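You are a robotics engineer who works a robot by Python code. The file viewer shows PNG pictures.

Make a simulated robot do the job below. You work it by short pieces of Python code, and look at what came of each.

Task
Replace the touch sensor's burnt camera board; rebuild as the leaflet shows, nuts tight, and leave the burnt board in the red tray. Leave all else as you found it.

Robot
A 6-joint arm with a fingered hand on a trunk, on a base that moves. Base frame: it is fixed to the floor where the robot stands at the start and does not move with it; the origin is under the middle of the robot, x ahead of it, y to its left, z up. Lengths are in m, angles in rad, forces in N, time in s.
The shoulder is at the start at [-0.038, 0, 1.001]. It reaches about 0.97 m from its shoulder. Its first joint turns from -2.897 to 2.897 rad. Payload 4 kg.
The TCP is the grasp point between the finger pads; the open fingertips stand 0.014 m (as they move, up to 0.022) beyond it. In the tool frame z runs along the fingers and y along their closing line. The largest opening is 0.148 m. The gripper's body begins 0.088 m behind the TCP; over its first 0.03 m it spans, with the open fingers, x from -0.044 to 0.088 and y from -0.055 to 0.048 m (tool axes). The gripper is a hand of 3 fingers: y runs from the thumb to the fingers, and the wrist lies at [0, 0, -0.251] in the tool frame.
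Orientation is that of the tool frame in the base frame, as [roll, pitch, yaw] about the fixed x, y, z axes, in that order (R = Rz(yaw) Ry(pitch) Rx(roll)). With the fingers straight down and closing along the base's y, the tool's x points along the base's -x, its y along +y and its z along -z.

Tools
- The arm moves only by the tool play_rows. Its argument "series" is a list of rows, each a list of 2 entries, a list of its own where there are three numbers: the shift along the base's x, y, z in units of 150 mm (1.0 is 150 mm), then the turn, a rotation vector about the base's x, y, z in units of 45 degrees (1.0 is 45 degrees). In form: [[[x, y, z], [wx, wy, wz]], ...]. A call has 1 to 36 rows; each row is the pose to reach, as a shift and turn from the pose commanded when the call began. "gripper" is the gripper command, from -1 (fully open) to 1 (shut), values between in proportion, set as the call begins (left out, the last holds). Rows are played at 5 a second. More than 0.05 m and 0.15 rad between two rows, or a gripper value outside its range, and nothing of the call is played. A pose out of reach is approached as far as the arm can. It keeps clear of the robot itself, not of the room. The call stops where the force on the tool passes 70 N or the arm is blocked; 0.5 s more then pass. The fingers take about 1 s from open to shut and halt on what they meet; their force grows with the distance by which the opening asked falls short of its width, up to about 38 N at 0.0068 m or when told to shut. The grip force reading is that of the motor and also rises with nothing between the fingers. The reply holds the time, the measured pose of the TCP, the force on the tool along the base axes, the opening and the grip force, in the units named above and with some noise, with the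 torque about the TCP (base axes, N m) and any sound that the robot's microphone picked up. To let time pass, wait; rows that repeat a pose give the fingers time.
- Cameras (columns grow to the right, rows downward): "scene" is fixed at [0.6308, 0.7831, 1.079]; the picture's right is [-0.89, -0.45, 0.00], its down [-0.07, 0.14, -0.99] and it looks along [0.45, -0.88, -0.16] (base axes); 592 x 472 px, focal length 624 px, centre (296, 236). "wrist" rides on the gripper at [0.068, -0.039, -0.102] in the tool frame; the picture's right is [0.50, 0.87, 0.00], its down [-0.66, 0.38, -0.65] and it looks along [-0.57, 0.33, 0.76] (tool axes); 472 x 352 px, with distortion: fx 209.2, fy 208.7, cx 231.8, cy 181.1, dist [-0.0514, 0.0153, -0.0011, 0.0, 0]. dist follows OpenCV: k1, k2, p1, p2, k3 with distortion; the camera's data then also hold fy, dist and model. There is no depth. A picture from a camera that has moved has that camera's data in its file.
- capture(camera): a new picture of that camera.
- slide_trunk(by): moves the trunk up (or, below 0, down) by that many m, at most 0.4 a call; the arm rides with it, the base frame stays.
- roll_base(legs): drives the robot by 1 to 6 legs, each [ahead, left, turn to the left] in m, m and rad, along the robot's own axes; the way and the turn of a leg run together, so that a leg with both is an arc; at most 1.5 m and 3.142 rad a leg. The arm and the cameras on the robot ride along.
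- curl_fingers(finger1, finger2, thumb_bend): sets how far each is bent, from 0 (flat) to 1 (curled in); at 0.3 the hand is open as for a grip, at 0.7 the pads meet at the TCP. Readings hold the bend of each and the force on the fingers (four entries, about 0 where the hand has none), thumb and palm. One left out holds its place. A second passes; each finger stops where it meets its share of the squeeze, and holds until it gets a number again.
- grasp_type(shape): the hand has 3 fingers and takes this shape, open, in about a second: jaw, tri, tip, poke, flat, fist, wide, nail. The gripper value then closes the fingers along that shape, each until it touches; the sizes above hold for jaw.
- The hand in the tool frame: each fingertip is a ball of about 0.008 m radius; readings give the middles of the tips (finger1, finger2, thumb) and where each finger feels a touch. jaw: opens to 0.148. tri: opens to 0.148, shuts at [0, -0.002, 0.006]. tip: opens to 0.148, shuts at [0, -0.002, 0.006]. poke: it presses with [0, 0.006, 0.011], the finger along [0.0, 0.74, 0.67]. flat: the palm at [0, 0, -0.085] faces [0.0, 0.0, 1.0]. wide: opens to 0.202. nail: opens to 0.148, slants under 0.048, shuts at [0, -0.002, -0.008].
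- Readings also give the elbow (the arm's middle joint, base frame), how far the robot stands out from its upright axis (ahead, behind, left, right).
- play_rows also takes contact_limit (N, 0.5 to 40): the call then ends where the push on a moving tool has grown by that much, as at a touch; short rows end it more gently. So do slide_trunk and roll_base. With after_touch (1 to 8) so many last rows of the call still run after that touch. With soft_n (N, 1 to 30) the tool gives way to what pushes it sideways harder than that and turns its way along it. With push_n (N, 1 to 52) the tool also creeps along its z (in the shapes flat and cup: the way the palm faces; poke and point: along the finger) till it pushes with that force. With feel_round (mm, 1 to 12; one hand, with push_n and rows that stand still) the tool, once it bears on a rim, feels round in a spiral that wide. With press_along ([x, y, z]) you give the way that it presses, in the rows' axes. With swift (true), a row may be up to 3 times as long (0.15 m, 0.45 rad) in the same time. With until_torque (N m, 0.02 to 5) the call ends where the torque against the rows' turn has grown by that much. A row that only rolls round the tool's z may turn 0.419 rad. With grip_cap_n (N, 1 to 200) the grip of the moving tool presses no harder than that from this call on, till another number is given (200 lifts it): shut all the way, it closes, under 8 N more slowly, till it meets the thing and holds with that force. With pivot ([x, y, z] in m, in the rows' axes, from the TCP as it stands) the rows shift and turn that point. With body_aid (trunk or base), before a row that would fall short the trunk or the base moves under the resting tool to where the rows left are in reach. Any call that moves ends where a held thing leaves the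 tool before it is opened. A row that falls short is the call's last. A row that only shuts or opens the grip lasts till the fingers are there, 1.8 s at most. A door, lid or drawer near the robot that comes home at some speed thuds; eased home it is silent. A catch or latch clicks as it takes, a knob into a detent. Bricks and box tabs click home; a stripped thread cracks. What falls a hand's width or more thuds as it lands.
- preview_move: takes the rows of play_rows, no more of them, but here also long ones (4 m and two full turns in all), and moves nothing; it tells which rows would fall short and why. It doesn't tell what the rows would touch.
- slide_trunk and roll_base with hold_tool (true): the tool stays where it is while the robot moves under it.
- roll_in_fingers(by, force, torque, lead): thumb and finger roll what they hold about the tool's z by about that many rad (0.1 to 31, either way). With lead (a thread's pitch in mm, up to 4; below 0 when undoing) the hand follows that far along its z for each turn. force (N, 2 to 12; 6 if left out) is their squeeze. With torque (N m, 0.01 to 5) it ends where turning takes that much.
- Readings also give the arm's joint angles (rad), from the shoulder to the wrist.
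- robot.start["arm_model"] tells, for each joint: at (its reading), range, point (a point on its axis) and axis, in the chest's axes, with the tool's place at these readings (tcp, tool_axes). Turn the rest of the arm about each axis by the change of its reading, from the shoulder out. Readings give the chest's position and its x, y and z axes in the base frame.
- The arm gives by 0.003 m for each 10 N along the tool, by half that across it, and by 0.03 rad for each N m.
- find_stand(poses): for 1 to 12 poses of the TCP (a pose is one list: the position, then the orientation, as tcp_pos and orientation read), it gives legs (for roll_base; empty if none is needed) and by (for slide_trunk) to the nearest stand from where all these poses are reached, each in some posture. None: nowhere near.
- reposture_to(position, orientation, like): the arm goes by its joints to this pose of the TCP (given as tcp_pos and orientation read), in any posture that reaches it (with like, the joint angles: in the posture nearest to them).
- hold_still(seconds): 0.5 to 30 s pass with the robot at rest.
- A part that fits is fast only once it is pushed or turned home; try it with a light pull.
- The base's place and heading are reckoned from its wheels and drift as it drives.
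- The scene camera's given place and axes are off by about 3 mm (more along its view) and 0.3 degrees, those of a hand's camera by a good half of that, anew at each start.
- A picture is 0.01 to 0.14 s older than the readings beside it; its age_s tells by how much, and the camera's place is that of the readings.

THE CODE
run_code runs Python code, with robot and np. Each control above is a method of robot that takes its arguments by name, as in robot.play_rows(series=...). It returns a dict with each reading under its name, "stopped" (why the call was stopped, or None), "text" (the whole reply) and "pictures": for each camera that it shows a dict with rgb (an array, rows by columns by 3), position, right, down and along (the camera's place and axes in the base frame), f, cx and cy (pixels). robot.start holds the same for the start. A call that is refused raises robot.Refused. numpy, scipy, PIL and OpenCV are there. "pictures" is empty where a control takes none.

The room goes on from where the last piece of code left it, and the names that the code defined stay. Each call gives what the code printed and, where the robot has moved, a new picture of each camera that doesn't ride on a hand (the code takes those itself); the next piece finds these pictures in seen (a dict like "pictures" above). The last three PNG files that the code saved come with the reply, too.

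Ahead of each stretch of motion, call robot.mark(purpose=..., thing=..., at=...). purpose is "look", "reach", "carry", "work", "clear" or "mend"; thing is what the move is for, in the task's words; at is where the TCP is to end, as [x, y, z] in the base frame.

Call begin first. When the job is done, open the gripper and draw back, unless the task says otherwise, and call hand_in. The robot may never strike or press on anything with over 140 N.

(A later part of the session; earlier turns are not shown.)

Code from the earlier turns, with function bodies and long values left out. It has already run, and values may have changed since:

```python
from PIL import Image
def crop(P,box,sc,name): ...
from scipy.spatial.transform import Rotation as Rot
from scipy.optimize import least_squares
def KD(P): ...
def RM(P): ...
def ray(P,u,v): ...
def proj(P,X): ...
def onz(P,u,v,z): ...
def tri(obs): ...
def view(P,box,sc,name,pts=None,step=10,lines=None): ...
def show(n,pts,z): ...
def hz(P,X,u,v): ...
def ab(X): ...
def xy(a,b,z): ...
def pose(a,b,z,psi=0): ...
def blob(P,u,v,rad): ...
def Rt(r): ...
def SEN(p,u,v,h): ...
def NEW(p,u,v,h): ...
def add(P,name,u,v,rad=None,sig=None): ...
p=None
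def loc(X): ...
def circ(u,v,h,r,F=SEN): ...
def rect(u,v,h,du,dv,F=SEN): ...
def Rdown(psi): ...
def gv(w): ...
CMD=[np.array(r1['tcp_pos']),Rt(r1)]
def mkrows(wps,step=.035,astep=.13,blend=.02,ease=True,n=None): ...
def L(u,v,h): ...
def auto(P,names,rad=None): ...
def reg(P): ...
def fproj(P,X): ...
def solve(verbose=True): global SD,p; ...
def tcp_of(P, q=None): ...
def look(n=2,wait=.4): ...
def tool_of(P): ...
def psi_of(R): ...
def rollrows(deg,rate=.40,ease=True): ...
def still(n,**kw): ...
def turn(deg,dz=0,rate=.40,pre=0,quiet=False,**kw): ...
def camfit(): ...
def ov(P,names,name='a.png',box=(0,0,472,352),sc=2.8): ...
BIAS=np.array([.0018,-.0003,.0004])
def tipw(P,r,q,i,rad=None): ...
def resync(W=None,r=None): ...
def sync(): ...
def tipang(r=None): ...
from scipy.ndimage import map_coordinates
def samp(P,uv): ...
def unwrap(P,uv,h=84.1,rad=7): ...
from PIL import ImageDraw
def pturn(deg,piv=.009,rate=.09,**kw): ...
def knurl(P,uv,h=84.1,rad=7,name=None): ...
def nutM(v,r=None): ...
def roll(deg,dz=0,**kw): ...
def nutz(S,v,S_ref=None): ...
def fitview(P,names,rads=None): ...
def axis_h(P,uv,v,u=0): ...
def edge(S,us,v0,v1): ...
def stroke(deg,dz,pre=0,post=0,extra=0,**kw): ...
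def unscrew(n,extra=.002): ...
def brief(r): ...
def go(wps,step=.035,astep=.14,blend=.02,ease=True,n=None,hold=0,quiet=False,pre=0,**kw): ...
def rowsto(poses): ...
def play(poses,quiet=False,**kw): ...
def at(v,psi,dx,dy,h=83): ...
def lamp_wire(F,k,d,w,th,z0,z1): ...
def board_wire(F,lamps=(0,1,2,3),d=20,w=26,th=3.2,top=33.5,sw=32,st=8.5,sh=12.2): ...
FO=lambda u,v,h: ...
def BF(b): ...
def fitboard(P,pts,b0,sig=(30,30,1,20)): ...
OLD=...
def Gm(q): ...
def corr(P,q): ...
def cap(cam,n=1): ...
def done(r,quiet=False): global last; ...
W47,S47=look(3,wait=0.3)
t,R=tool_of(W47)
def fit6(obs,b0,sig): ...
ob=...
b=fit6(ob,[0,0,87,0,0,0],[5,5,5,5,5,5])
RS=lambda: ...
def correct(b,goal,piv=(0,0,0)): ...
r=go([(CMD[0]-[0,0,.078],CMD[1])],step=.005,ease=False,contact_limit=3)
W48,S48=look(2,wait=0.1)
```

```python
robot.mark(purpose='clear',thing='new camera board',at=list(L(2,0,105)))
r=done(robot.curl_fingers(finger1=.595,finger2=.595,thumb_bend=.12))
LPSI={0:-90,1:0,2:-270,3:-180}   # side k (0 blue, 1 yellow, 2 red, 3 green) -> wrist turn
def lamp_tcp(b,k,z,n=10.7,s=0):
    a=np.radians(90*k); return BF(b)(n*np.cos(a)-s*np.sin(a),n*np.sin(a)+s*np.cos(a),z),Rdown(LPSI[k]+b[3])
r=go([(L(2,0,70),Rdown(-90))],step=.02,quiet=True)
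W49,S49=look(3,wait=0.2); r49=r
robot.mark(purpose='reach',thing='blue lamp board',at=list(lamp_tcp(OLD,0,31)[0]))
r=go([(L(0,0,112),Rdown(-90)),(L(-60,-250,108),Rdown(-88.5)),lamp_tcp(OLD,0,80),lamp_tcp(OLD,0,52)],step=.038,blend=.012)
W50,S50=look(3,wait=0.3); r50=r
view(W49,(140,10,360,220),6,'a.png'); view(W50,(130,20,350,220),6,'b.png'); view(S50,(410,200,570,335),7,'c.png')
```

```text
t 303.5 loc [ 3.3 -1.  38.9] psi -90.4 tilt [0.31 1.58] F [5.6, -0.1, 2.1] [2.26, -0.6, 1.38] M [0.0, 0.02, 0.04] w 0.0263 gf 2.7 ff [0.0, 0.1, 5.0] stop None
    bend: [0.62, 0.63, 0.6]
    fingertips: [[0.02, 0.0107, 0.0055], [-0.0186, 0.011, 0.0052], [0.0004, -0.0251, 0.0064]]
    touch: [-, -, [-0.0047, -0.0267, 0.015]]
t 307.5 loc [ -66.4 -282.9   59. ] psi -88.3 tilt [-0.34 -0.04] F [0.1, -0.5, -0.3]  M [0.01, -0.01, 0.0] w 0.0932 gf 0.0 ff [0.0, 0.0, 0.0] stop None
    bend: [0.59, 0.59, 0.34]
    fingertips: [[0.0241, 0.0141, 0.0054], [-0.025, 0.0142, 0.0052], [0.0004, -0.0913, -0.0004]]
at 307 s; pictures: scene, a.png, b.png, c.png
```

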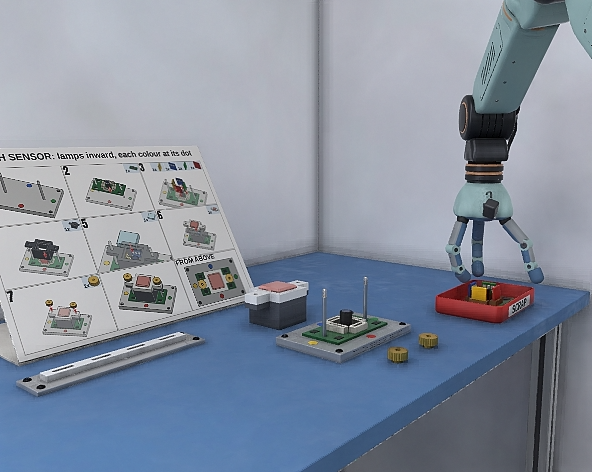

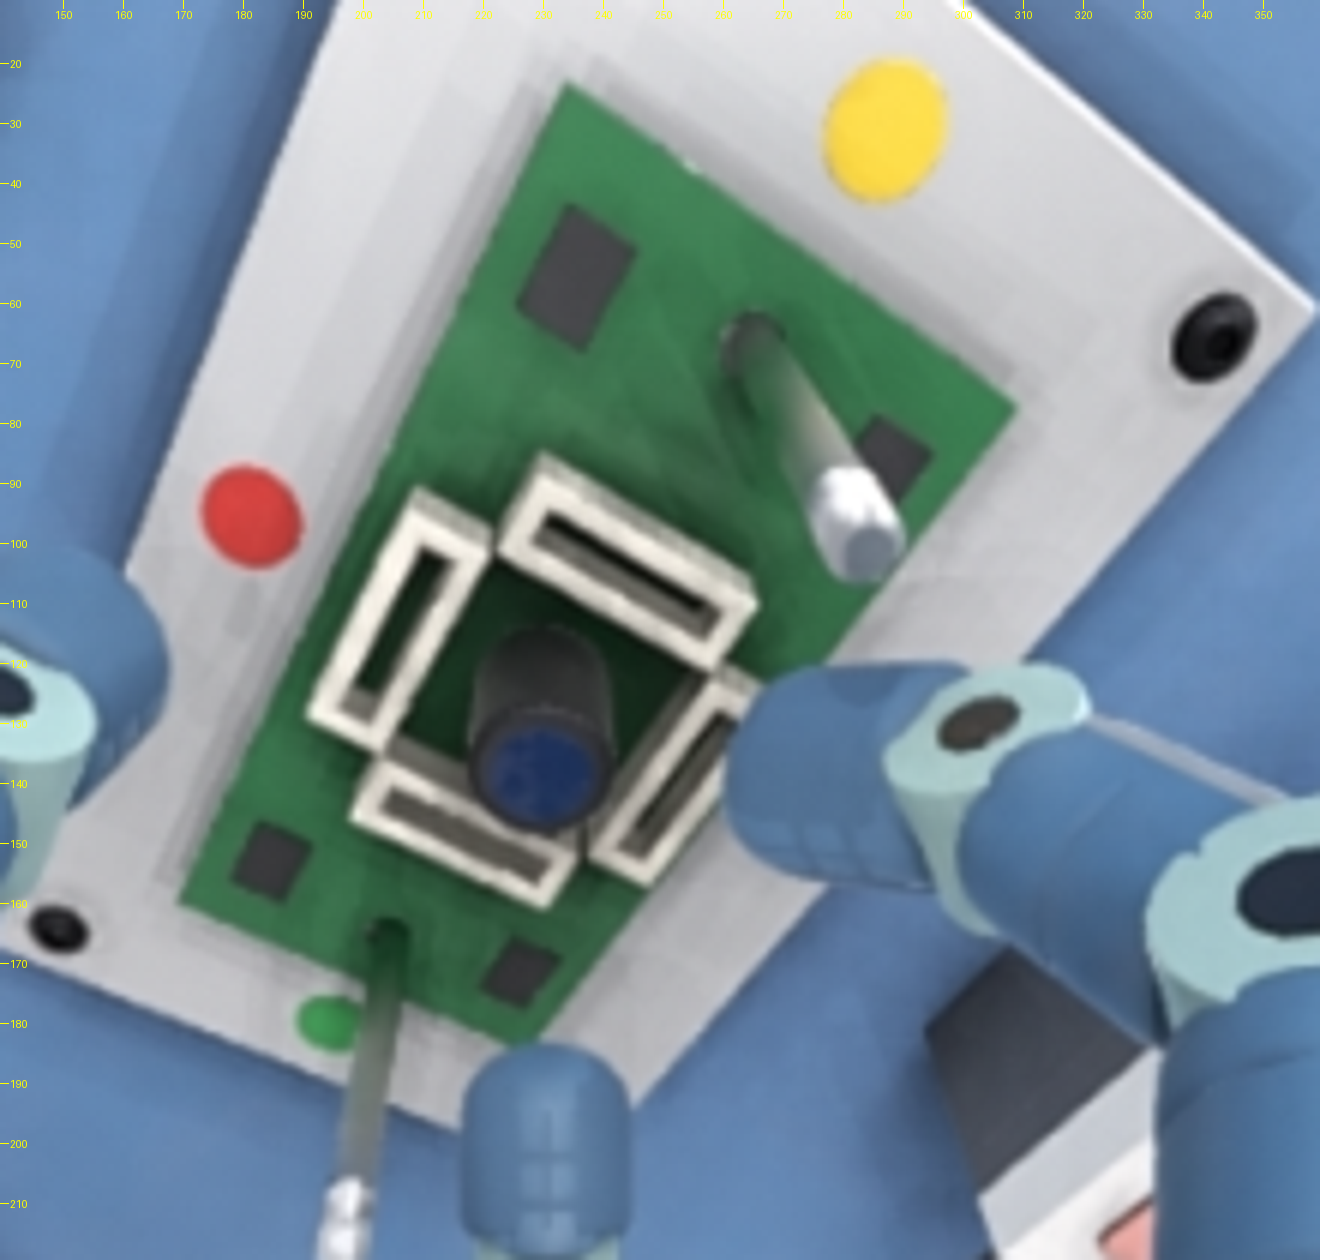

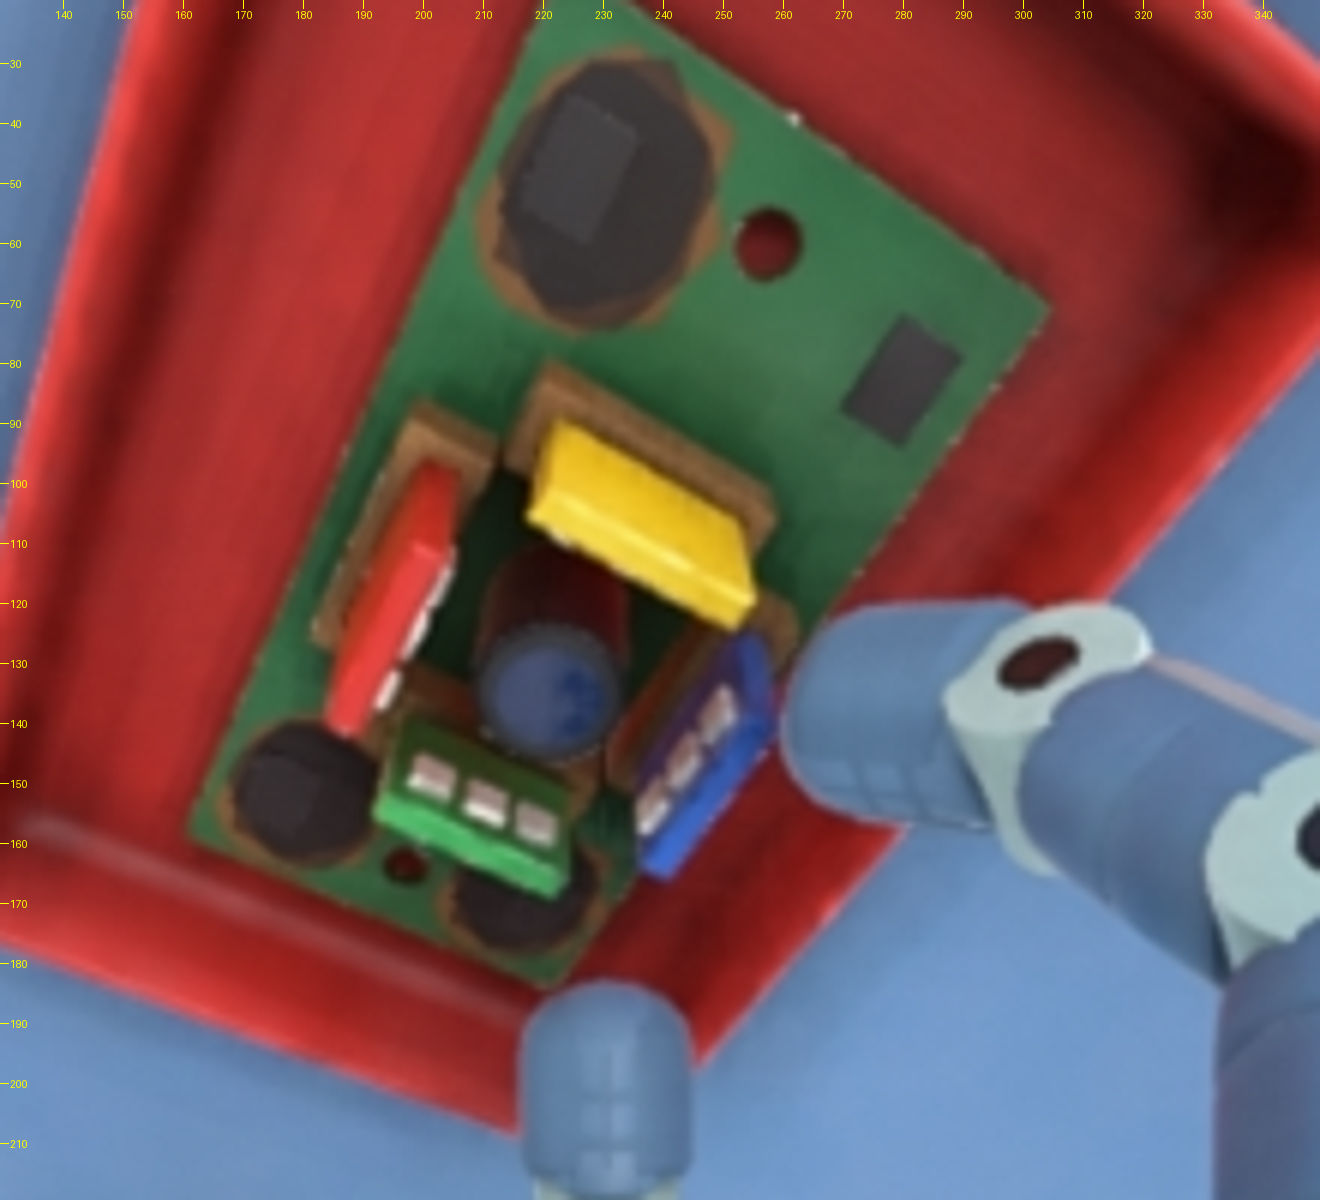

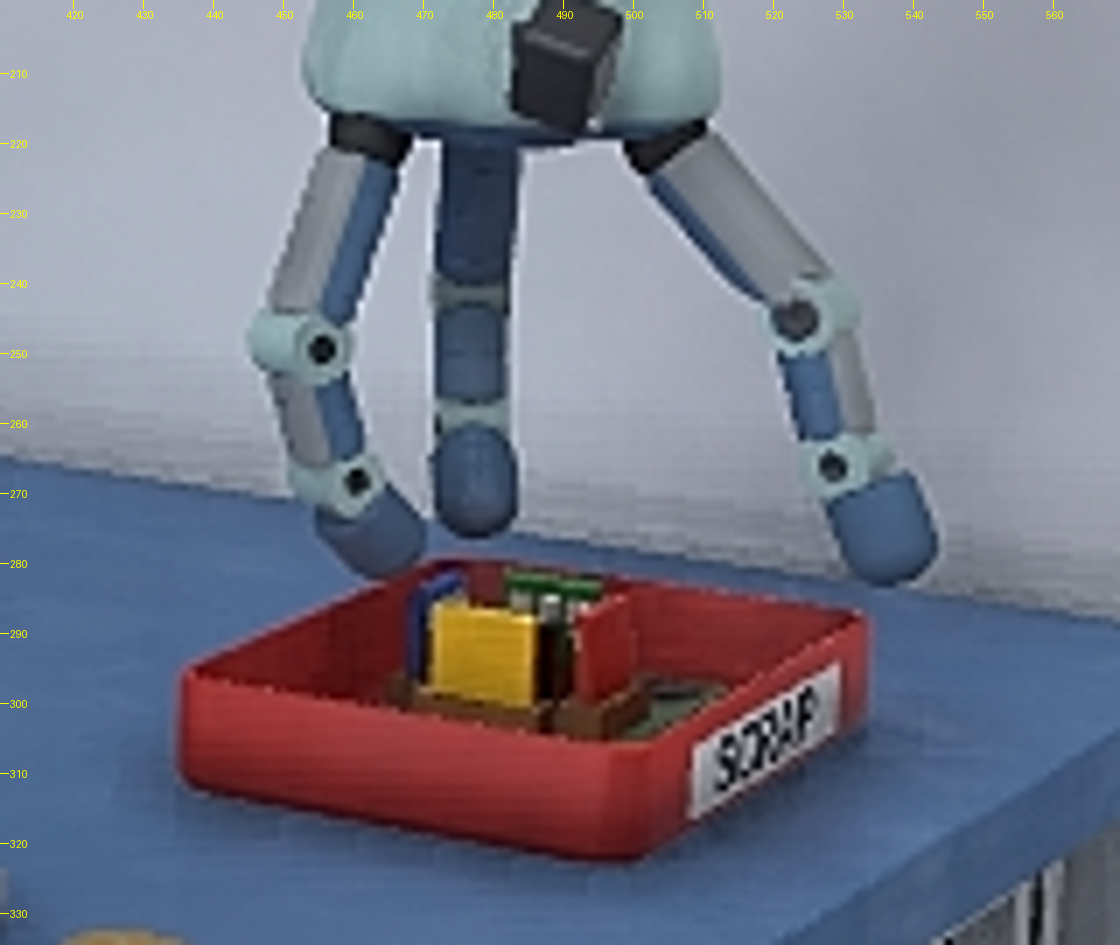

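```python
def PM(b):
    b=list(b)+[0,0]; return L(*b[:3]),RS()@Rot.from_euler('xyz',[b[4],b[5],b[3]],degrees=True).as_matrix()
def Rz(d): return Rot.from_euler('z',d,degrees=True).as_matrix()
def box(o,R,c,h,tag): return dict(c=o+R@np.array(c)/1000,R=R,h=np.array(h)/1000,tag=tag)
def board_boxes(b,chips=()):
    o,R=PM(b); B=[box(o,R,(0,0,1.7),(30.7,58.8,1.7),'pcb')]
    for k in range(4):
        Rk=R@Rz(90*k); B.append(box(o,Rk,(21,0,7.85),(4.8,15.3,4.45),'sock'))
        B.append(box(o,Rk,(21,0,12.3),(1.9,12.3,0.),'slot'))
    for a,c in chips: B.append(box(o,R,(21*a,43.85*c,3.9),(4,6,0.),'chip'))
    B.append(box(o,R,(0,0,15.5),(8.6,8.6,12.3),'lens')); B.append(box(o,R@Rz(45),(0,0,15.5),(7.5,7.5,12.3),'lens'))
    return B
LH=15.2   # lamp half height
def lamp_pose(b,k,x):
    """x = [n, s, z of the lamp's top centre, yaw, lean (top outward), roll] in the frame of side k"""
    o,R=PM(b); Rk=R@Rz(90*k); return o+Rk@np.array(x[:3])/1000,Rk@Rot.from_euler('xyz',[x[5],x[4],x[3]],degrees=True).as_matrix()
def lamp_boxes(b,k,x,tag='lamp'):
    o,R=lamp_pose(b,k,x); return [box(o,R,(0,0,-LH),(1.6,12,LH),tag),box(o,R,(-2.2,0,-7),(.7,9.5,2.5),'led')]
X0=[21,0,34,0,0,0]
def stud_boxes(): return [box(L(0,v,0),RS(),(0,0,46),(3.6,3.6,35.5),'stud') for v in (48,-48)]
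def finger_balls(r,t,R):
    out=[]
    for i,T in enumerate(np.array(r['fingertips'])):
        a=np.radians([30,150,-90][i]); e=np.array([np.cos(a),np.sin(a),0]); rr=T@e; z=np.array([0,0,1.])
        f=np.clip((.082-rr)/.06,0,1); pts=[T+e*.002,T+e*(-.004+.02*f)-z*.019,e*(.062-.016*f)-z*.048,e*.033-z*.09]
        for A,B in zip(pts,pts[1:]):
            for s in np.linspace(0,1,7): out.append(t+R@(A+s*(B-A)))
    return np.array(out)
def hidden(C,X,boxes,balls,own):
    d=C-X; n=np.linalg.norm(d,axis=1); u=d/n[:,None]; hid=np.zeros(len(X),bool)
    for B in boxes:
        if B is own or B['h'].min()==0: continue
        pad=.0005 if B['tag']!='pcb' else -.0002
        o=(X+u*.0012-B['c'])@B['R']; v=u@B['R']+1e-12; t1=(-B['h']-pad-o)/v; t2=(B['h']+pad-o)/v
        lo=np.minimum(t1,t2).max(1); hi=np.maximum(t1,t2).min(1); hid|=(lo<hi)&(hi>0)&(lo<n)
    if balls is not None:
        w=balls[None]-X[:,None]; s=np.clip((w*u[:,None]).sum(2),0,None); hid|=(np.linalg.norm(w-s[...,None]*u[:,None],axis=2)<.0125).any(1)
    return hid
def box_edges(B,C,mode):
    E=[]; c=(C-B['c'])@B['R']; h=B['h']
    for ax in range(3):
        if h[ax]==0: continue
        i,j=[x for x in range(3) if x!=ax]
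        for si in ((1,-1) if h[i] else (1,)):
            for sj in ((1,-1) if h[j] else (1,)):
                fi=si*c[i]>h[i]; fj=sj*c[j]>h[j]; flat=h.min()==0
                top=(i==2 and si>0) or (j==2 and sj>0)
                if not (flat or (fi!=fj)): continue
                if mode=='top' and not top: continue
                m=max(2,int(h[ax]*2000/1.2)); q=np.zeros((m,3)); q[:,ax]=np.linspace(-1,1,m)*max(h[ax]-.0009,.0002); q[:,i]=si*h[i]; q[:,j]=sj*h[j]
                tv=np.zeros(3); tv[ax]=1; E+=[(x,tv) for x in q]
    return np.array([e[0] for e in E]),np.array([e[1] for e in E])
from scipy.ndimage import spline_filter
def edgefit(views,build,x0,sig,tags,rng=(3,2,1.4,1.2),xinit=None,show=None,quiet=False,thr=9):
    """views: [(P,reading or None)], build(x)->boxes; fits x by snapping outlines of the boxes with these tags"""
    x0=np.array(x0,float); sig=np.array(sig,float); x=x0.copy() if xinit is None else np.array(xinit,float)
    V=[]
    for P,r in views:
        Q=corr(P,p); balls=None
        if r is not None: balls=finger_balls(r,*(tool_of(P) if 'dist' in P else (np.array(r['tcp_pos'])+BIAS,Rt(r))))
        V.append((P,Q,balls,[spline_filter(P['rgb'][...,c].astype(float)) for c in range(3)]))
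    for rg in rng:
        Bs=build(x); M=[]
        for P,Q,balls,sp in V:
            for bi,B in enumerate(Bs):
                if B['tag'] not in tags: continue
                q,tv=box_edges(B,Q['position'],tags[B['tag']])
                if len(q)==0: continue
                X=B['c']+q@B['R'].T; ok=~hidden(Q['position'],X,Bs,balls,B)
                uv=proj(Q,X); ok&=(uv>4).all(1)&(uv[:,0]<P['rgb'].shape[1]-4)&(uv[:,1]<P['rgb'].shape[0]-4)
                if not ok.any(): continue
                q,tv,X,uv=q[ok],tv[ok],X[ok],uv[ok]; tg=proj(Q,X+tv@B['R'].T*1e-4)-uv; tg/=np.linalg.norm(tg,axis=1)[:,None]+1e-12; nm=np.c_[-tg[:,1],tg[:,0]]
                s=np.arange(-rg-.5,rg+.51,.1); G=uv[:,None]+s[None,:,None]*nm[:,None]
                I=np.stack([np.mean([map_coordinates(c,[(G+o*tg[:,None])[...,1],(G+o*tg[:,None])[...,0]],prefilter=False,mode='nearest') for o in (-.6,0,.6)],0) for c in sp],-1)
                g=np.linalg.norm(I[:,10:]-I[:,:-10],axis=2); s2=s[5:-5]; k=(g*np.exp(-(s2/(1.3*rg))**2/2)).argmax(1)
                for it in range(6):
                    kk=np.clip(k,1,len(s2)-2); ar=np.arange(len(k)); k=np.where(g[ar,kk+1]>g[ar,kk],kk+1,np.where(g[ar,kk-1]>g[ar,kk],kk-1,kk))
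                good=(k>0)&(k<len(s2)-1)&(g[np.arange(len(k)),k]>thr)
                if good.any(): M.append((Q,bi,q[good],nm[good],(uv+s2[k][:,None]*nm)[good],P))
        def res(x):
            Bs=build(x); return np.r_[np.concatenate([((proj(Q,Bs[bi]['c']+q@Bs[bi]['R'].T)-m)*nm).sum(1)/.6 for Q,bi,q,nm,m,P in M]),(x-x0)/sig]
        o=least_squares(res,x,loss='cauchy',f_scale=1.,x_scale=np.minimum(sig,1),diff_step=None); x=o.x
    sd=np.sqrt(np.diag(np.linalg.inv(o.jac.T@o.jac)))
    if not quiet: print('fit',x.round(2),'±',sd.round(2),'n',len(o.fun)-len(x),'med px %.2f'%(np.median(abs(o.fun[:-len(x)]))*.6))
    if show:
        Bs=build(x)
        for (P,Q,balls,sp),nm_ in zip(V,show):
            if not nm_: continue
            Ls=[]; pts=np.concatenate([m[4] for m in M if m[5] is P]+[np.zeros((0,2))])
            for B in Bs:
                if B['tag'] in tags:
                    K=lambda a,b_,c:proj(Q,B['c']+B['R']@(B['h']*[a,b_,c]))[0]
                    for c in (1,-1): Ls.append([K(a,b_,c) for a,b_ in ((1,1),(1,-1),(-1,-1),(-1,1),(1,1))])
                    for a,b_ in ((1,1),(1,-1),(-1,-1),(-1,1)): Ls.append([K(a,b_,1),K(a,b_,-1)])
            A=np.concatenate([np.array(l) for l in Ls]); lo=np.floor(A.min(0)-14).astype(int); hi=np.ceil(A.max(0)+14).astype(int); sc=min(14,950/max(hi-lo))
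            view(P,(lo[0],lo[1],hi[0],hi[1]),sc,nm_,lines=Ls); im=Image.open(nm_); d=ImageDraw.Draw(im)
            for u,v in pts: a,b_=(u+.5-lo[0])*sc,(v+.5-lo[1])*sc; d.ellipse([a-1.5,b_-1.5,a+1.5,b_+1.5],fill='cyan')
            im.save(nm_)
    return x
auto(W49,['red','yel','sFL','sNR']); solve(False); print(loc(tool_of(W49)[0]),p['gx'],p['gy'],p['gt'])
CH=[(1,1),(1,-1),(-1,1),(-1,-1)]
NEWB=edgefit([(W49,r49)],lambda b:board_boxes(b,CH)+stud_boxes(),[0,0,12,0],[1,1,.1,1],{'pcb':'top','sock':'top','slot':'top'},show=['a.png'])
def oldscene(b,ks,skip=None): return board_boxes(b,[(1,1)])+sum([lamp_boxes(b,k,X0,'other') for k in ks if k!=skip],[])
LEFT=[0,1,2,3]
OLD=edgefit([(W50,r50)],lambda b:oldscene(b,LEFT),OLD,[3,3,1.5,2],{'pcb':'top','sock':'top'},rng=(4,3,2,1.4),show=['b.png'])
xl=edgefit([(W50,r50)],lambda x:oldscene(OLD,LEFT,0)+lamp_boxes(OLD,0,x),X0,[1.5,.5,.5,1,3,1.5],{'lamp':'all'},show=['c.png'])
print(loc(tool_of(W50)[0]))
```

```text
red [181.5  94.4] (181.53, 95.84); yel [287.8  29.4] (286.97, 31.43); sFL [343.1  64.5] (341.69, 65.92); sNR [149. 164.] (149.1, 164.99); 
[ 0.8663 -0.3154 71.3645] -0.3285121600268363 -1.0566903492402275 0.07628475917614631
fit [-0.34 -0.56 11.91 -0.11] ± [0.09 0.13 0.24 0.1 ] n 367 med px 0.30
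fit [ -77.74 -280.65    7.27    1.89] ± [0.05 0.2  0.22 0.07] n 226 med px 0.18
fit [20.57  0.05 34.04 -1.08  0.39  0.2 ] ± [0.25 0.45 0.49 1.13 1.73 1.43] n 31 med px 0.22
[ -68.3432 -282.6437   59.4013]
at 307 s; pictures: a.png, b.png, c.png
```

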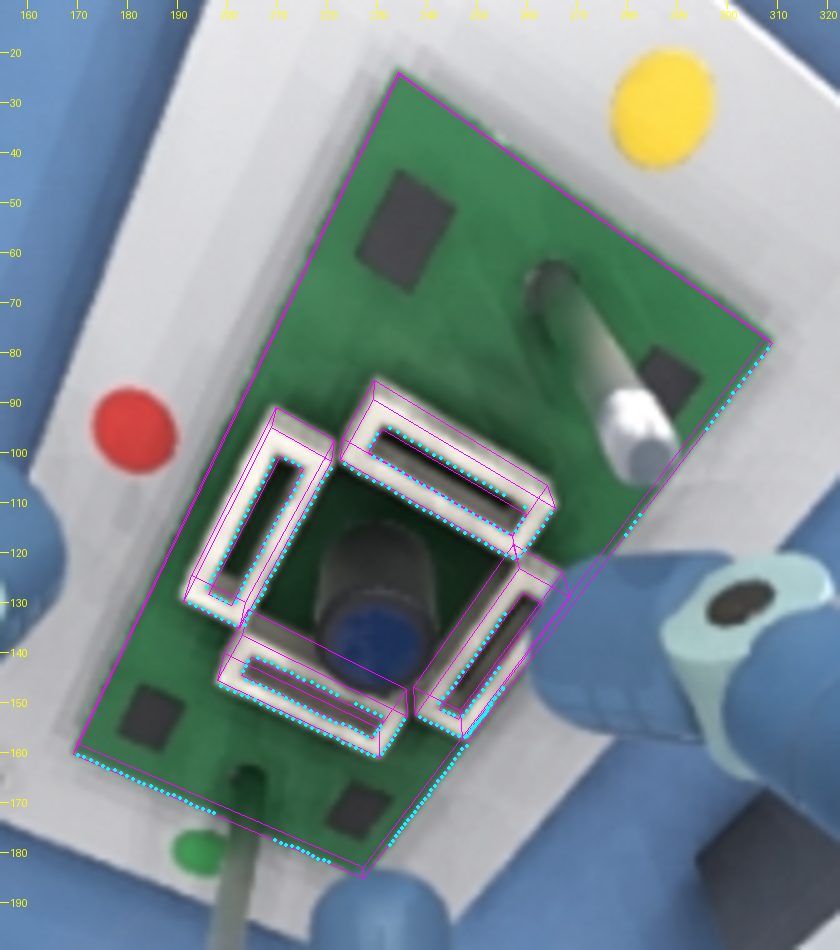

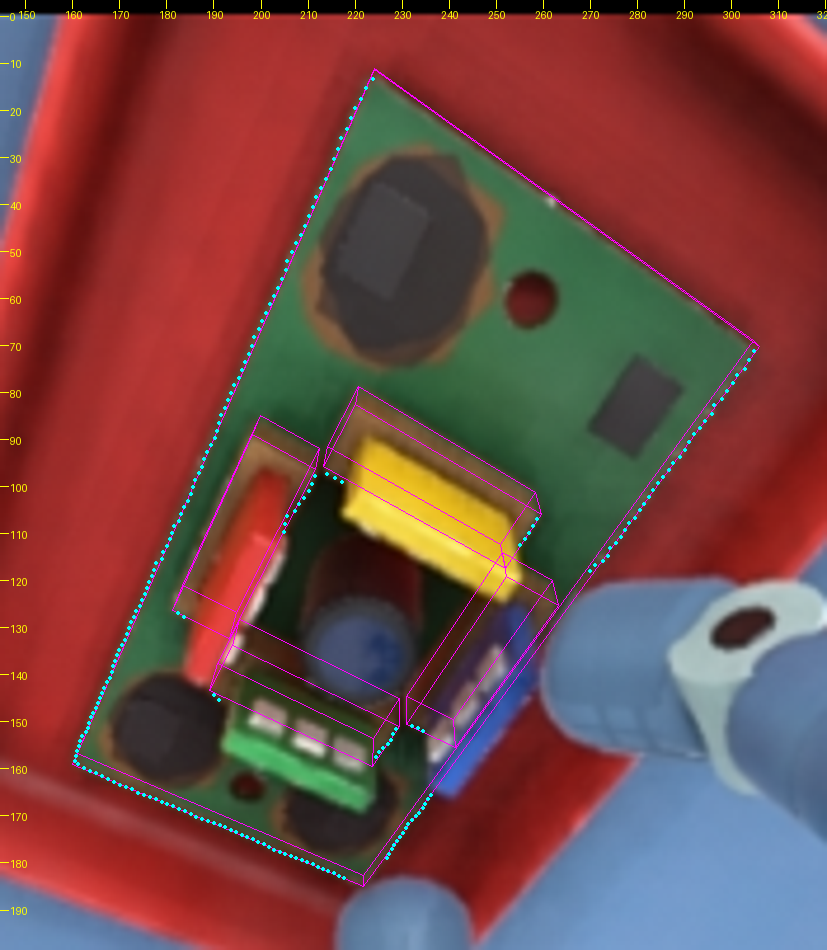

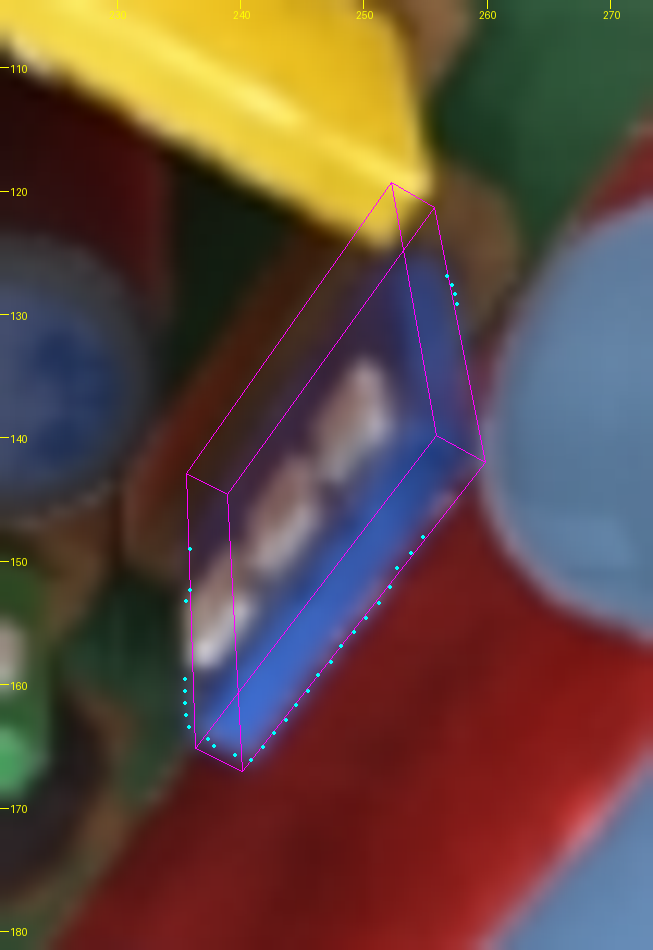

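```python
NEWB=edgefit([(W49,r49)],lambda b:board_boxes(b,CH)+stud_boxes(),[0,0,12,0],[1,1,.1,1],{'pcb':'all','sock':'top','slot':'top'})
OLD=edgefit([(W50,r50)],lambda b:oldscene(b,LEFT),[-77.7,-281.6,5.3,1.9],[3,3,1.5,2],{'pcb':'all','sock':'top'},rng=(3,2,1.4))
xl=edgefit([(W50,r50)],lambda x:oldscene(OLD,LEFT,0)+lamp_boxes(OLD,0,x),X0,[1.5,.3,.3,.7,3,1],{'lamp':'all'})
def setcmd(P):
    t,R=tool_of(P); CMD[0]=t
    # keep the commanded turn unless the measured one differs clearly
    if np.linalg.norm(Rot.from_matrix(R@CMD[1].T).as_rotvec())>.006: CMD[1]=Rot.from_matrix([R,CMD[1]]).mean().as_matrix()
setcmd(W50)
npin=xl[0]-9*np.radians(xl[4])
r=go([lamp_tcp(OLD,0,31,npin-10.5,xl[1])],step=.008,quiet=True,grip_cap_n=6)
W51,S51=look(2,wait=0.2); r51=r; brief(r)
O2=edgefit([(W51,r51)],lambda b:oldscene(b,LEFT),OLD,[3,3,1.5,2],{'pcb':'all','sock':'top'},rng=(3,2,1.4))
def intool(P,b,k,x,z=0):
    t,R=tool_of(P); o,Rl=lamp_pose(b,k,x); c=o+Rl@[0,0,-z/1000]; A=R.T@Rl
    print('lamp point in tool',(R.T@(c-t)*1000).round(1),'normal',A[:,0].round(3),'up',A[:,2].round(3)); return R.T@(o-t),A
intool(W51,O2,0,xl,9)
view(W51,(170,80,320,220),8,'a.png')
```

```text
fit [-0.73 -0.02 12.83  0.03] ± [0.04 0.05 0.14 0.06] n 519 med px 0.30
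fit [ -77.67 -281.21    6.75    1.87] ± [0.05 0.05 0.14 0.07] n 280 med px 0.20
fit [20.67 -0.09 34.07 -0.59 -1.5   0.14] ± [0.19 0.32 0.32 0.93 1.46 1.  ] n 31 med px 0.19
t 308.8 loc [ -65.  -281.    36.1] psi -88.0 tilt [0.06 0.1 ] F [0.0, 0.2, -1.1]  M [-0.02, 0.02, -0.01] w 0.0985 gf 0.1 ff [0.1, 0.1, 0.1] stop None
    bend: [0.59, 0.59, 0.32]
    fingertips: [[0.0241, 0.0141, 0.0054], [-0.025, 0.0142, 0.0052], [0.0007, -0.0956, -0.0017]]
fit [ -76.57 -281.12    4.75    1.78] ± [0.05 0.05 0.12 0.07] n 254 med px 0.20
lamp point in tool [-1.3 10.3  5.7] normal [-0.013  1.    -0.024] up [-0.002 -0.024 -1.   ]
at 309 s; pictures: scene, a.png
```

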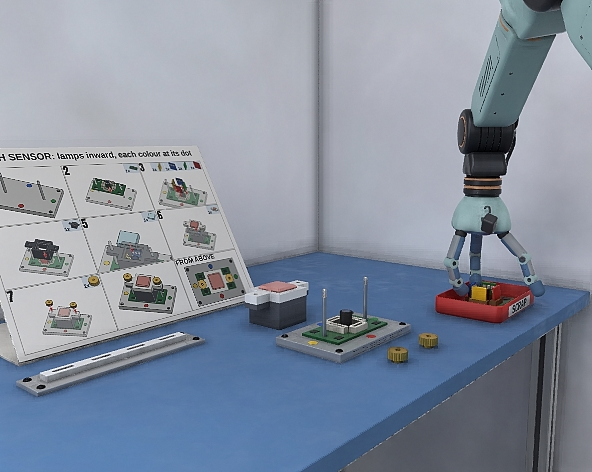

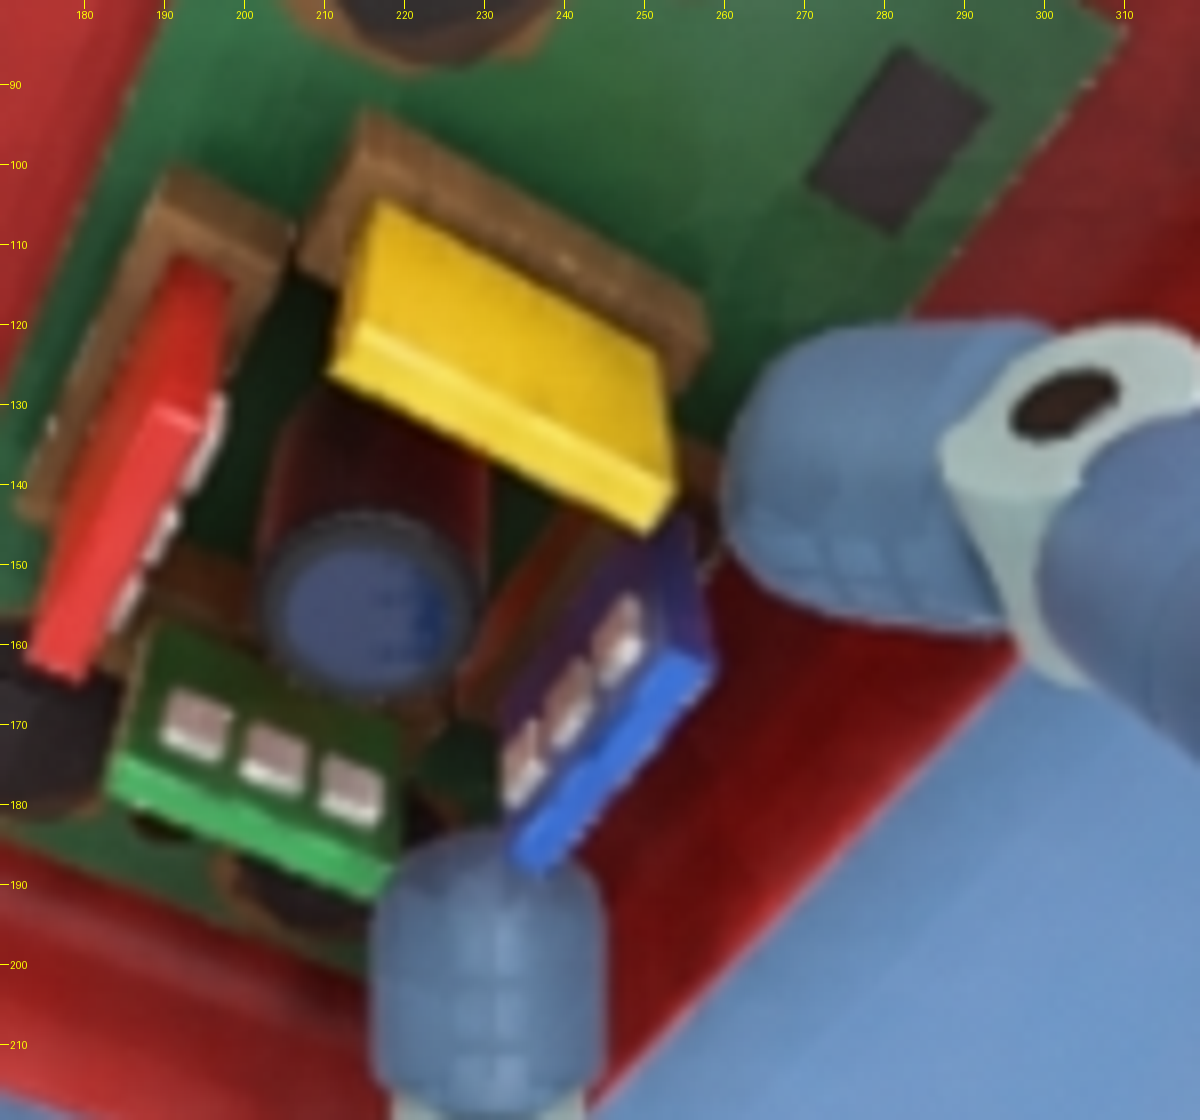

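```python
r=done(robot.curl_fingers(finger1=.655,finger2=.655))
W52,S52=look(2,wait=0.5); r52=r
O3=edgefit([(W52,r52)],lambda b:oldscene(b,LEFT),O2,[3,3,1.5,2],{'pcb':'all','sock':'top'},rng=(3,2,1.4))
view(W52,(170,80,320,220),8,'a.png'); view(S52,(440,240,550,325),10,'b.png')
```

```text
t 310.1 loc [ -64.9 -281.2   36.2] psi -88.0 tilt [ 0.03 -0.01] F [-0.6, 0.2, 0.2] [0.17, 0.02, 0.04] M [0.01, -0.02, -0.02] w 0.102 gf 1.7 ff [1.0, 1.2, 0.0] stop None
    bend: [0.63, 0.62, 0.18]
    fingertips: [[0.0187, 0.0099, 0.0067], [-0.0185, 0.0102, 0.0067], [0.0005, -0.1054, -0.0065]]
    touch: [[0.0126, 0.0103, 0.0056], [-0.012, 0.01, 0.0075], -]
fit [ -76.66 -280.97    4.85    1.81] ± [0.05 0.05 0.12 0.07] n 243 med px 0.20
at 310 s; pictures: scene, a.png, b.png
```

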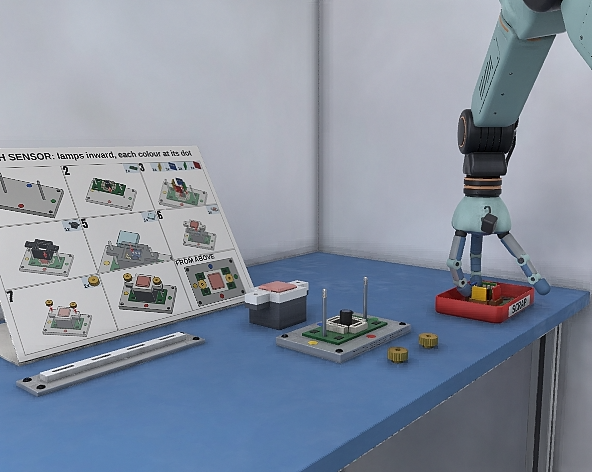

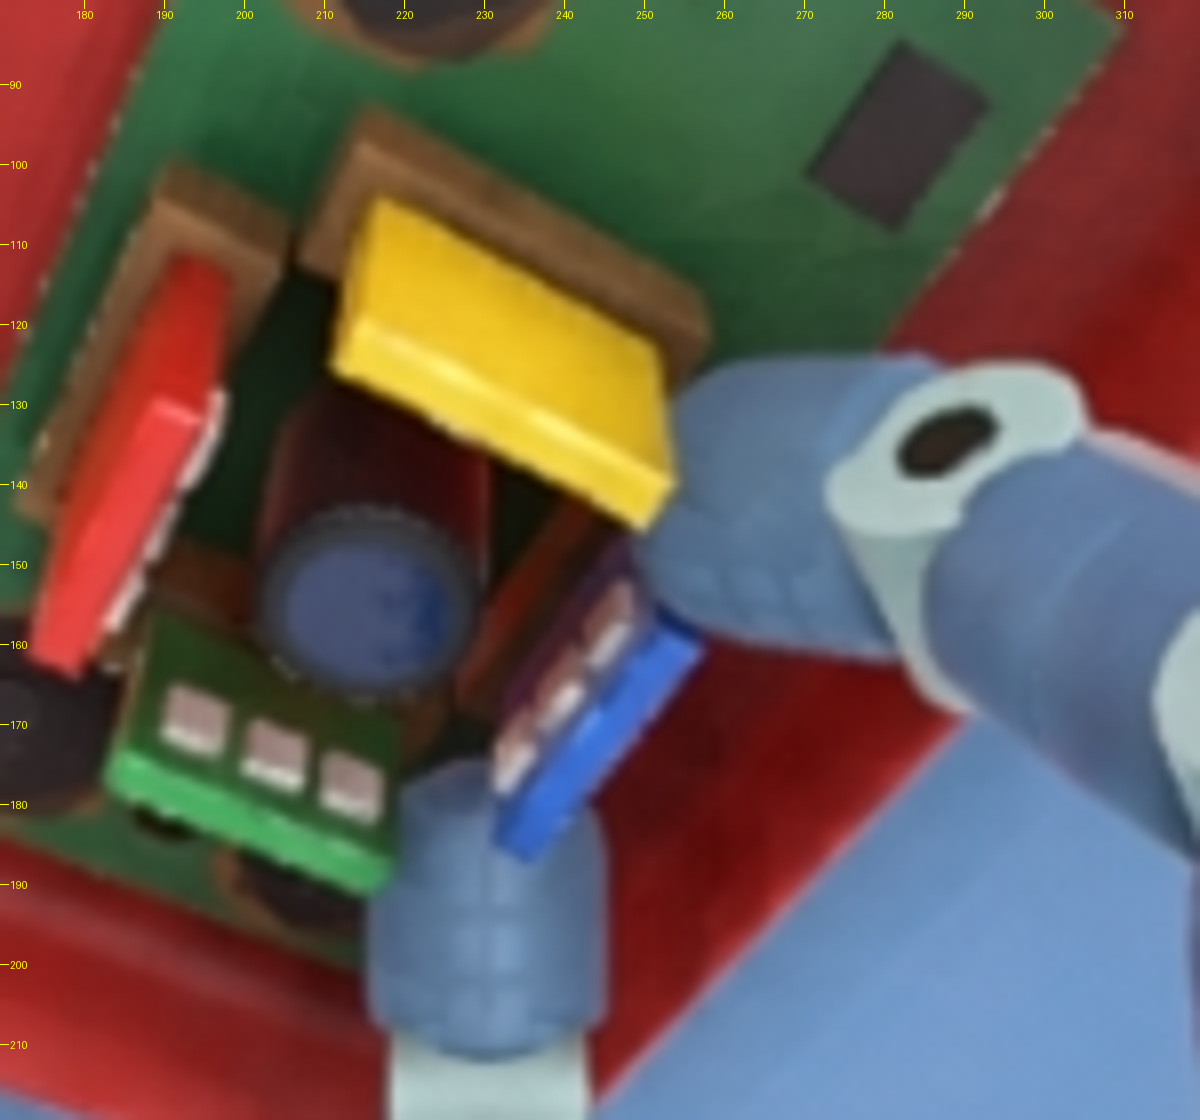

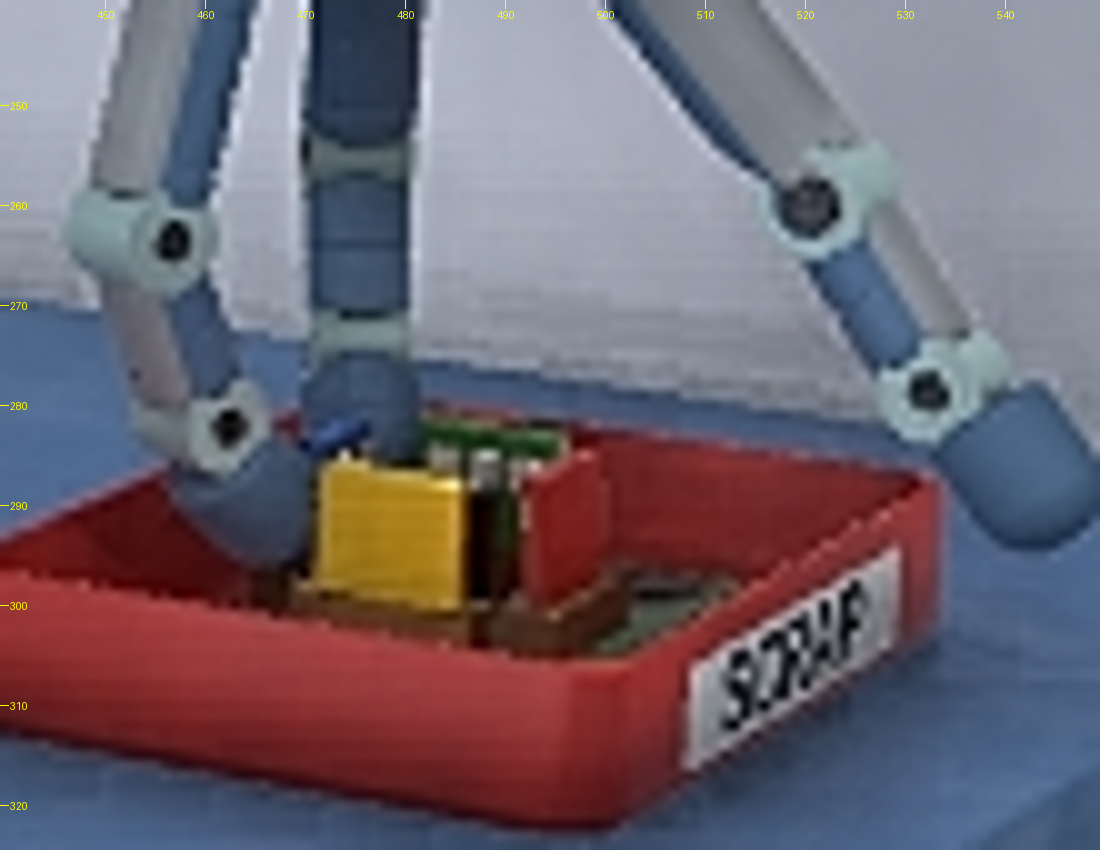

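```python
robot.mark(purpose='carry',thing='blue lamp board',at=list(lamp_tcp(NEWB,0,31)[0]))
xl=edgefit([(W52,r52)],lambda x:oldscene(O3,LEFT,0)+lamp_boxes(O3,0,x),[20,.5,34,0,-2,0],[1.5,.7,.3,1,3,1.5],{'lamp':'all'}); intool(W52,O3,0,xl,9)
r=go([(CMD[0]+CMD[1]@[0,.0008,-.005],CMD[1])],step=.002,ease=False)
W53,S53=look(2,wait=0.3); r53=r
O4=edgefit([(W53,r53)],lambda b:oldscene(b,LEFT),O3,[3,3,1.5,2],{'pcb':'all','sock':'top'},rng=(3,2,1.4))
view(W53,(170,80,320,220),8,'a.png'); view(S53,(440,240,550,325),10,'b.png')
```

```text
fit [19.26  1.02 33.94 -0.09 -2.37  0.41] ± [0.19 0.51 0.31 0.77 1.32 1.43] n 26 med px 0.18
lamp point in tool [0.2 8.9 5.8] normal [-0.003  0.999 -0.039] up [-0.007 -0.039 -0.999]
t 311.3 loc [ -64.4 -281.8   41.8] psi -88.0 tilt [0.06 0.1 ] F [0.0, -0.8, -0.7]  M [-0.02, -0.01, 0.01] w 0.1055 gf 2.6 ff [3.0, 3.1, 0.0] stop None
    bend: [0.63, 0.62, 0.15]
    fingertips: [[0.0167, 0.01, 0.0073], [-0.0181, 0.0112, 0.0068], [-0.0003, -0.1079, -0.0094]]
    touch: [[0.0113, 0.0104, 0.007], [-0.0135, 0.0107, 0.007], -]
fit [ -78.23 -281.26    5.96    2.13] ± [0.05 0.05 0.13 0.07] n 264 med px 0.21
at 311 s; pictures: scene, a.png, b.png
```

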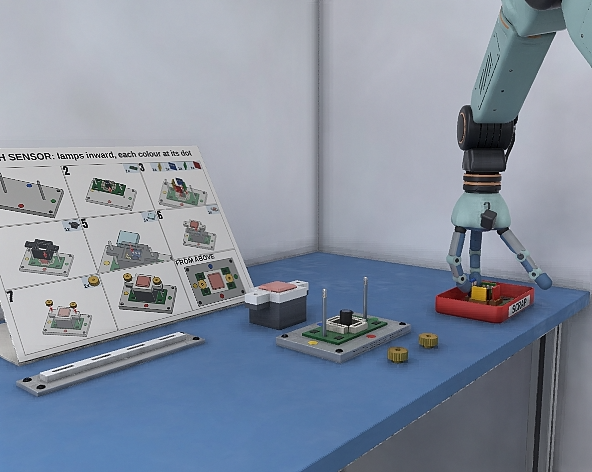

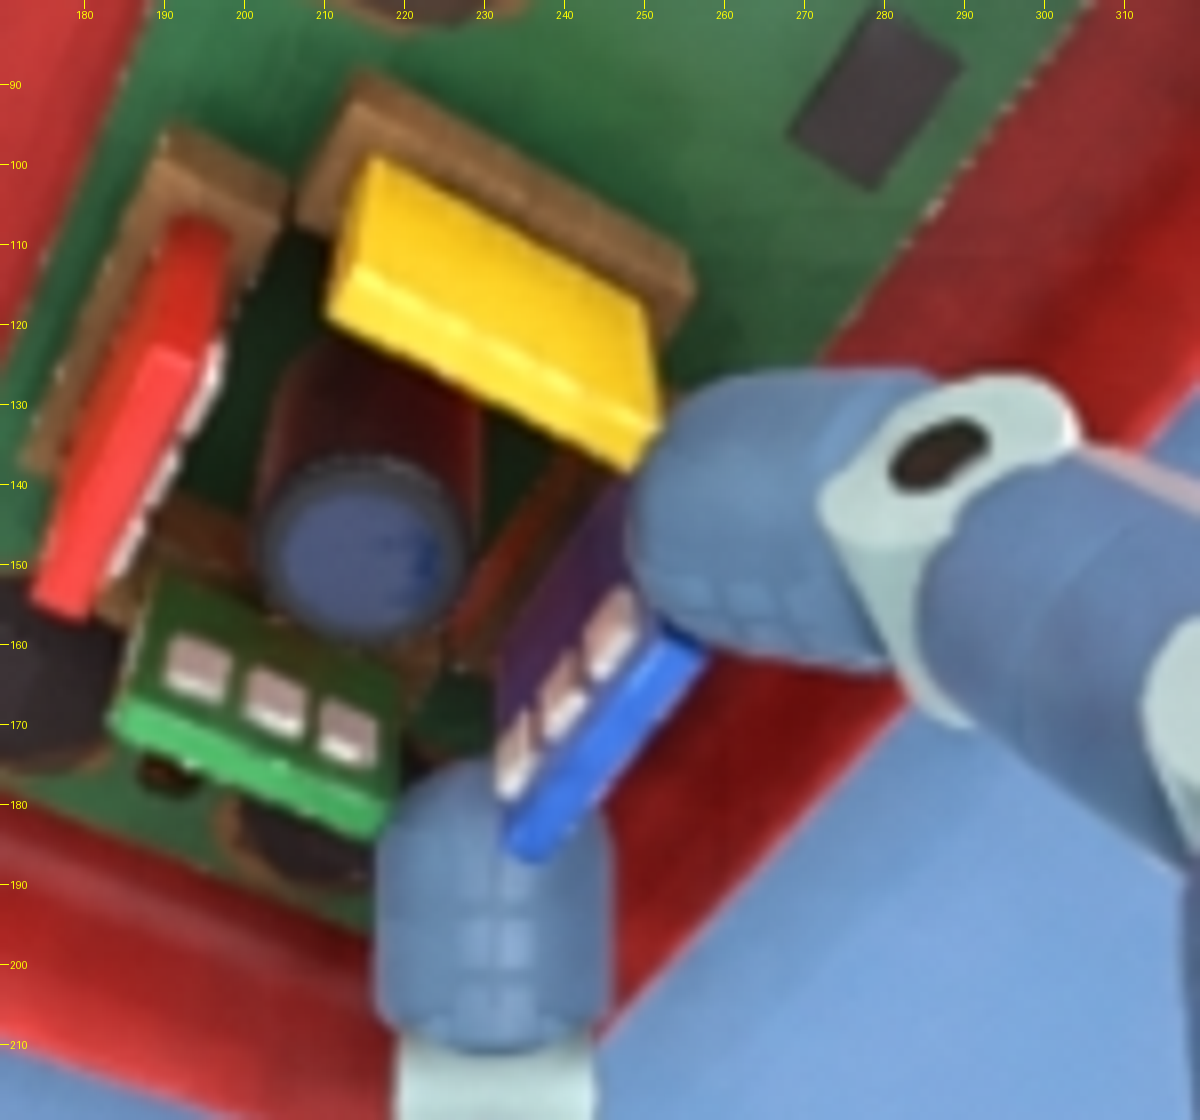

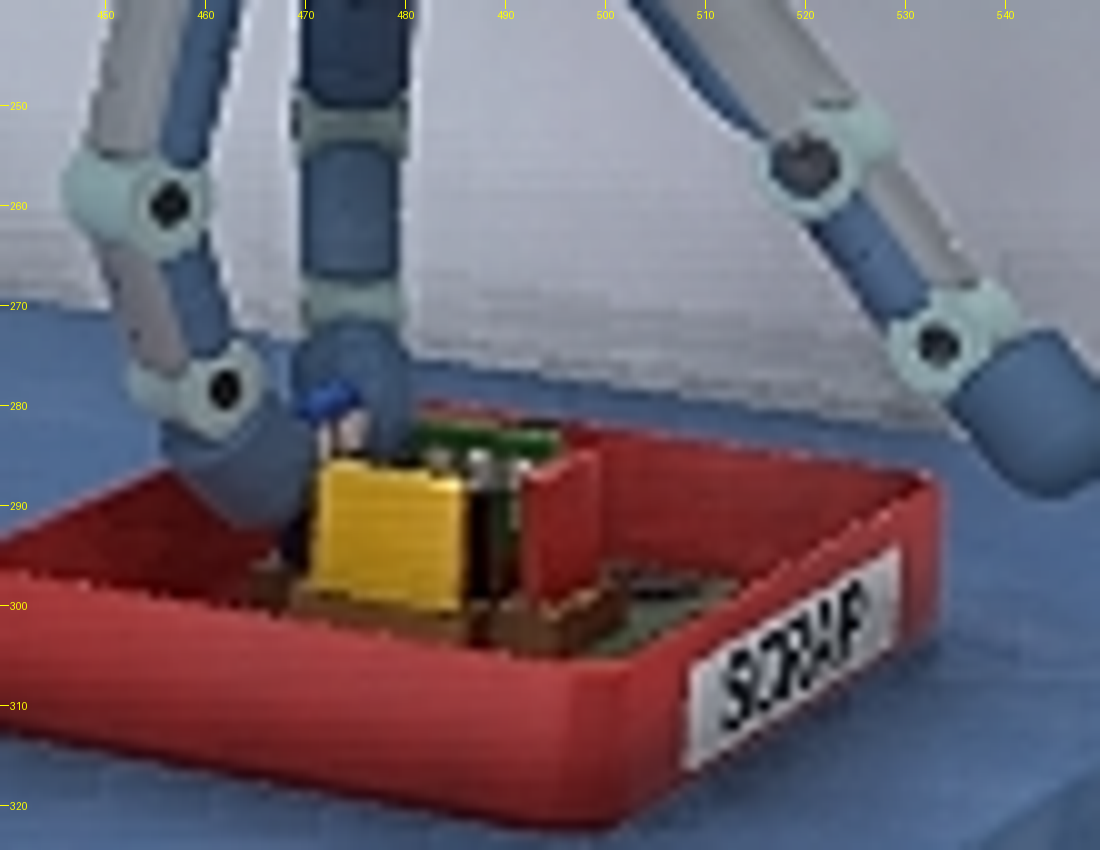

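```python
r=go([(CMD[0]+[0,0,.022],CMD[1])],step=.005)
W54,S54=look(1,wait=0); r54=r
view(W54,(170,80,320,220),7,'c.png')
NEWB=np.array([-.4,-.3,12,0])
if min(r['finger forces'][:2])>1.5:
    r=go([lamp_tcp(OLD,0,108),(L(5,-70,118),Rdown(-90)),lamp_tcp(NEWB,0,104,11.3),lamp_tcp(NEWB,0,46,11.3)],step=.03,blend=.012)
W55,S55=look(3,wait=0.3); r55=r
view(W55,(170,80,320,220),8,'a.png'); view(S55,(295,265,395,350),11,'b.png')
```

```text
t 312.8 loc [ -64.3 -280.3   62.4] psi -88.0 tilt [ 0.15 -0.03] F [0.4, -0.6, -0.1]  M [-0.05, -0.01, 0.01] w 0.1055 gf 3.1 ff [3.0, 3.0, 0.0] stop None
    bend: [0.63, 0.62, 0.14]
    fingertips: [[0.0167, 0.01, 0.0073], [-0.0181, 0.0112, 0.0068], [-0.0003, -0.1079, -0.0094]]
    touch: [[0.0109, 0.0094, 0.0066], [-0.0135, 0.011, 0.0077], -]
t 316.5 loc [12.7  0.  56.4] psi -90.1 tilt [-0.06  0.13] F [-0.6, 0.1, -0.4]  M [-0.04, -0.01, 0.0] w 0.1055 gf 3.0 ff [3.0, 3.0, 0.0] stop None
    bend: [0.63, 0.62, 0.14]
    fingertips: [[0.0167, 0.01, 0.0073], [-0.0181, 0.0112, 0.0068], [-0.0003, -0.1079, -0.0094]]
    touch: [[0.0111, 0.0101, 0.0074], [-0.0125, 0.0111, 0.0073], -]
at 317 s; pictures: scene, c.png, a.png, b.png
```

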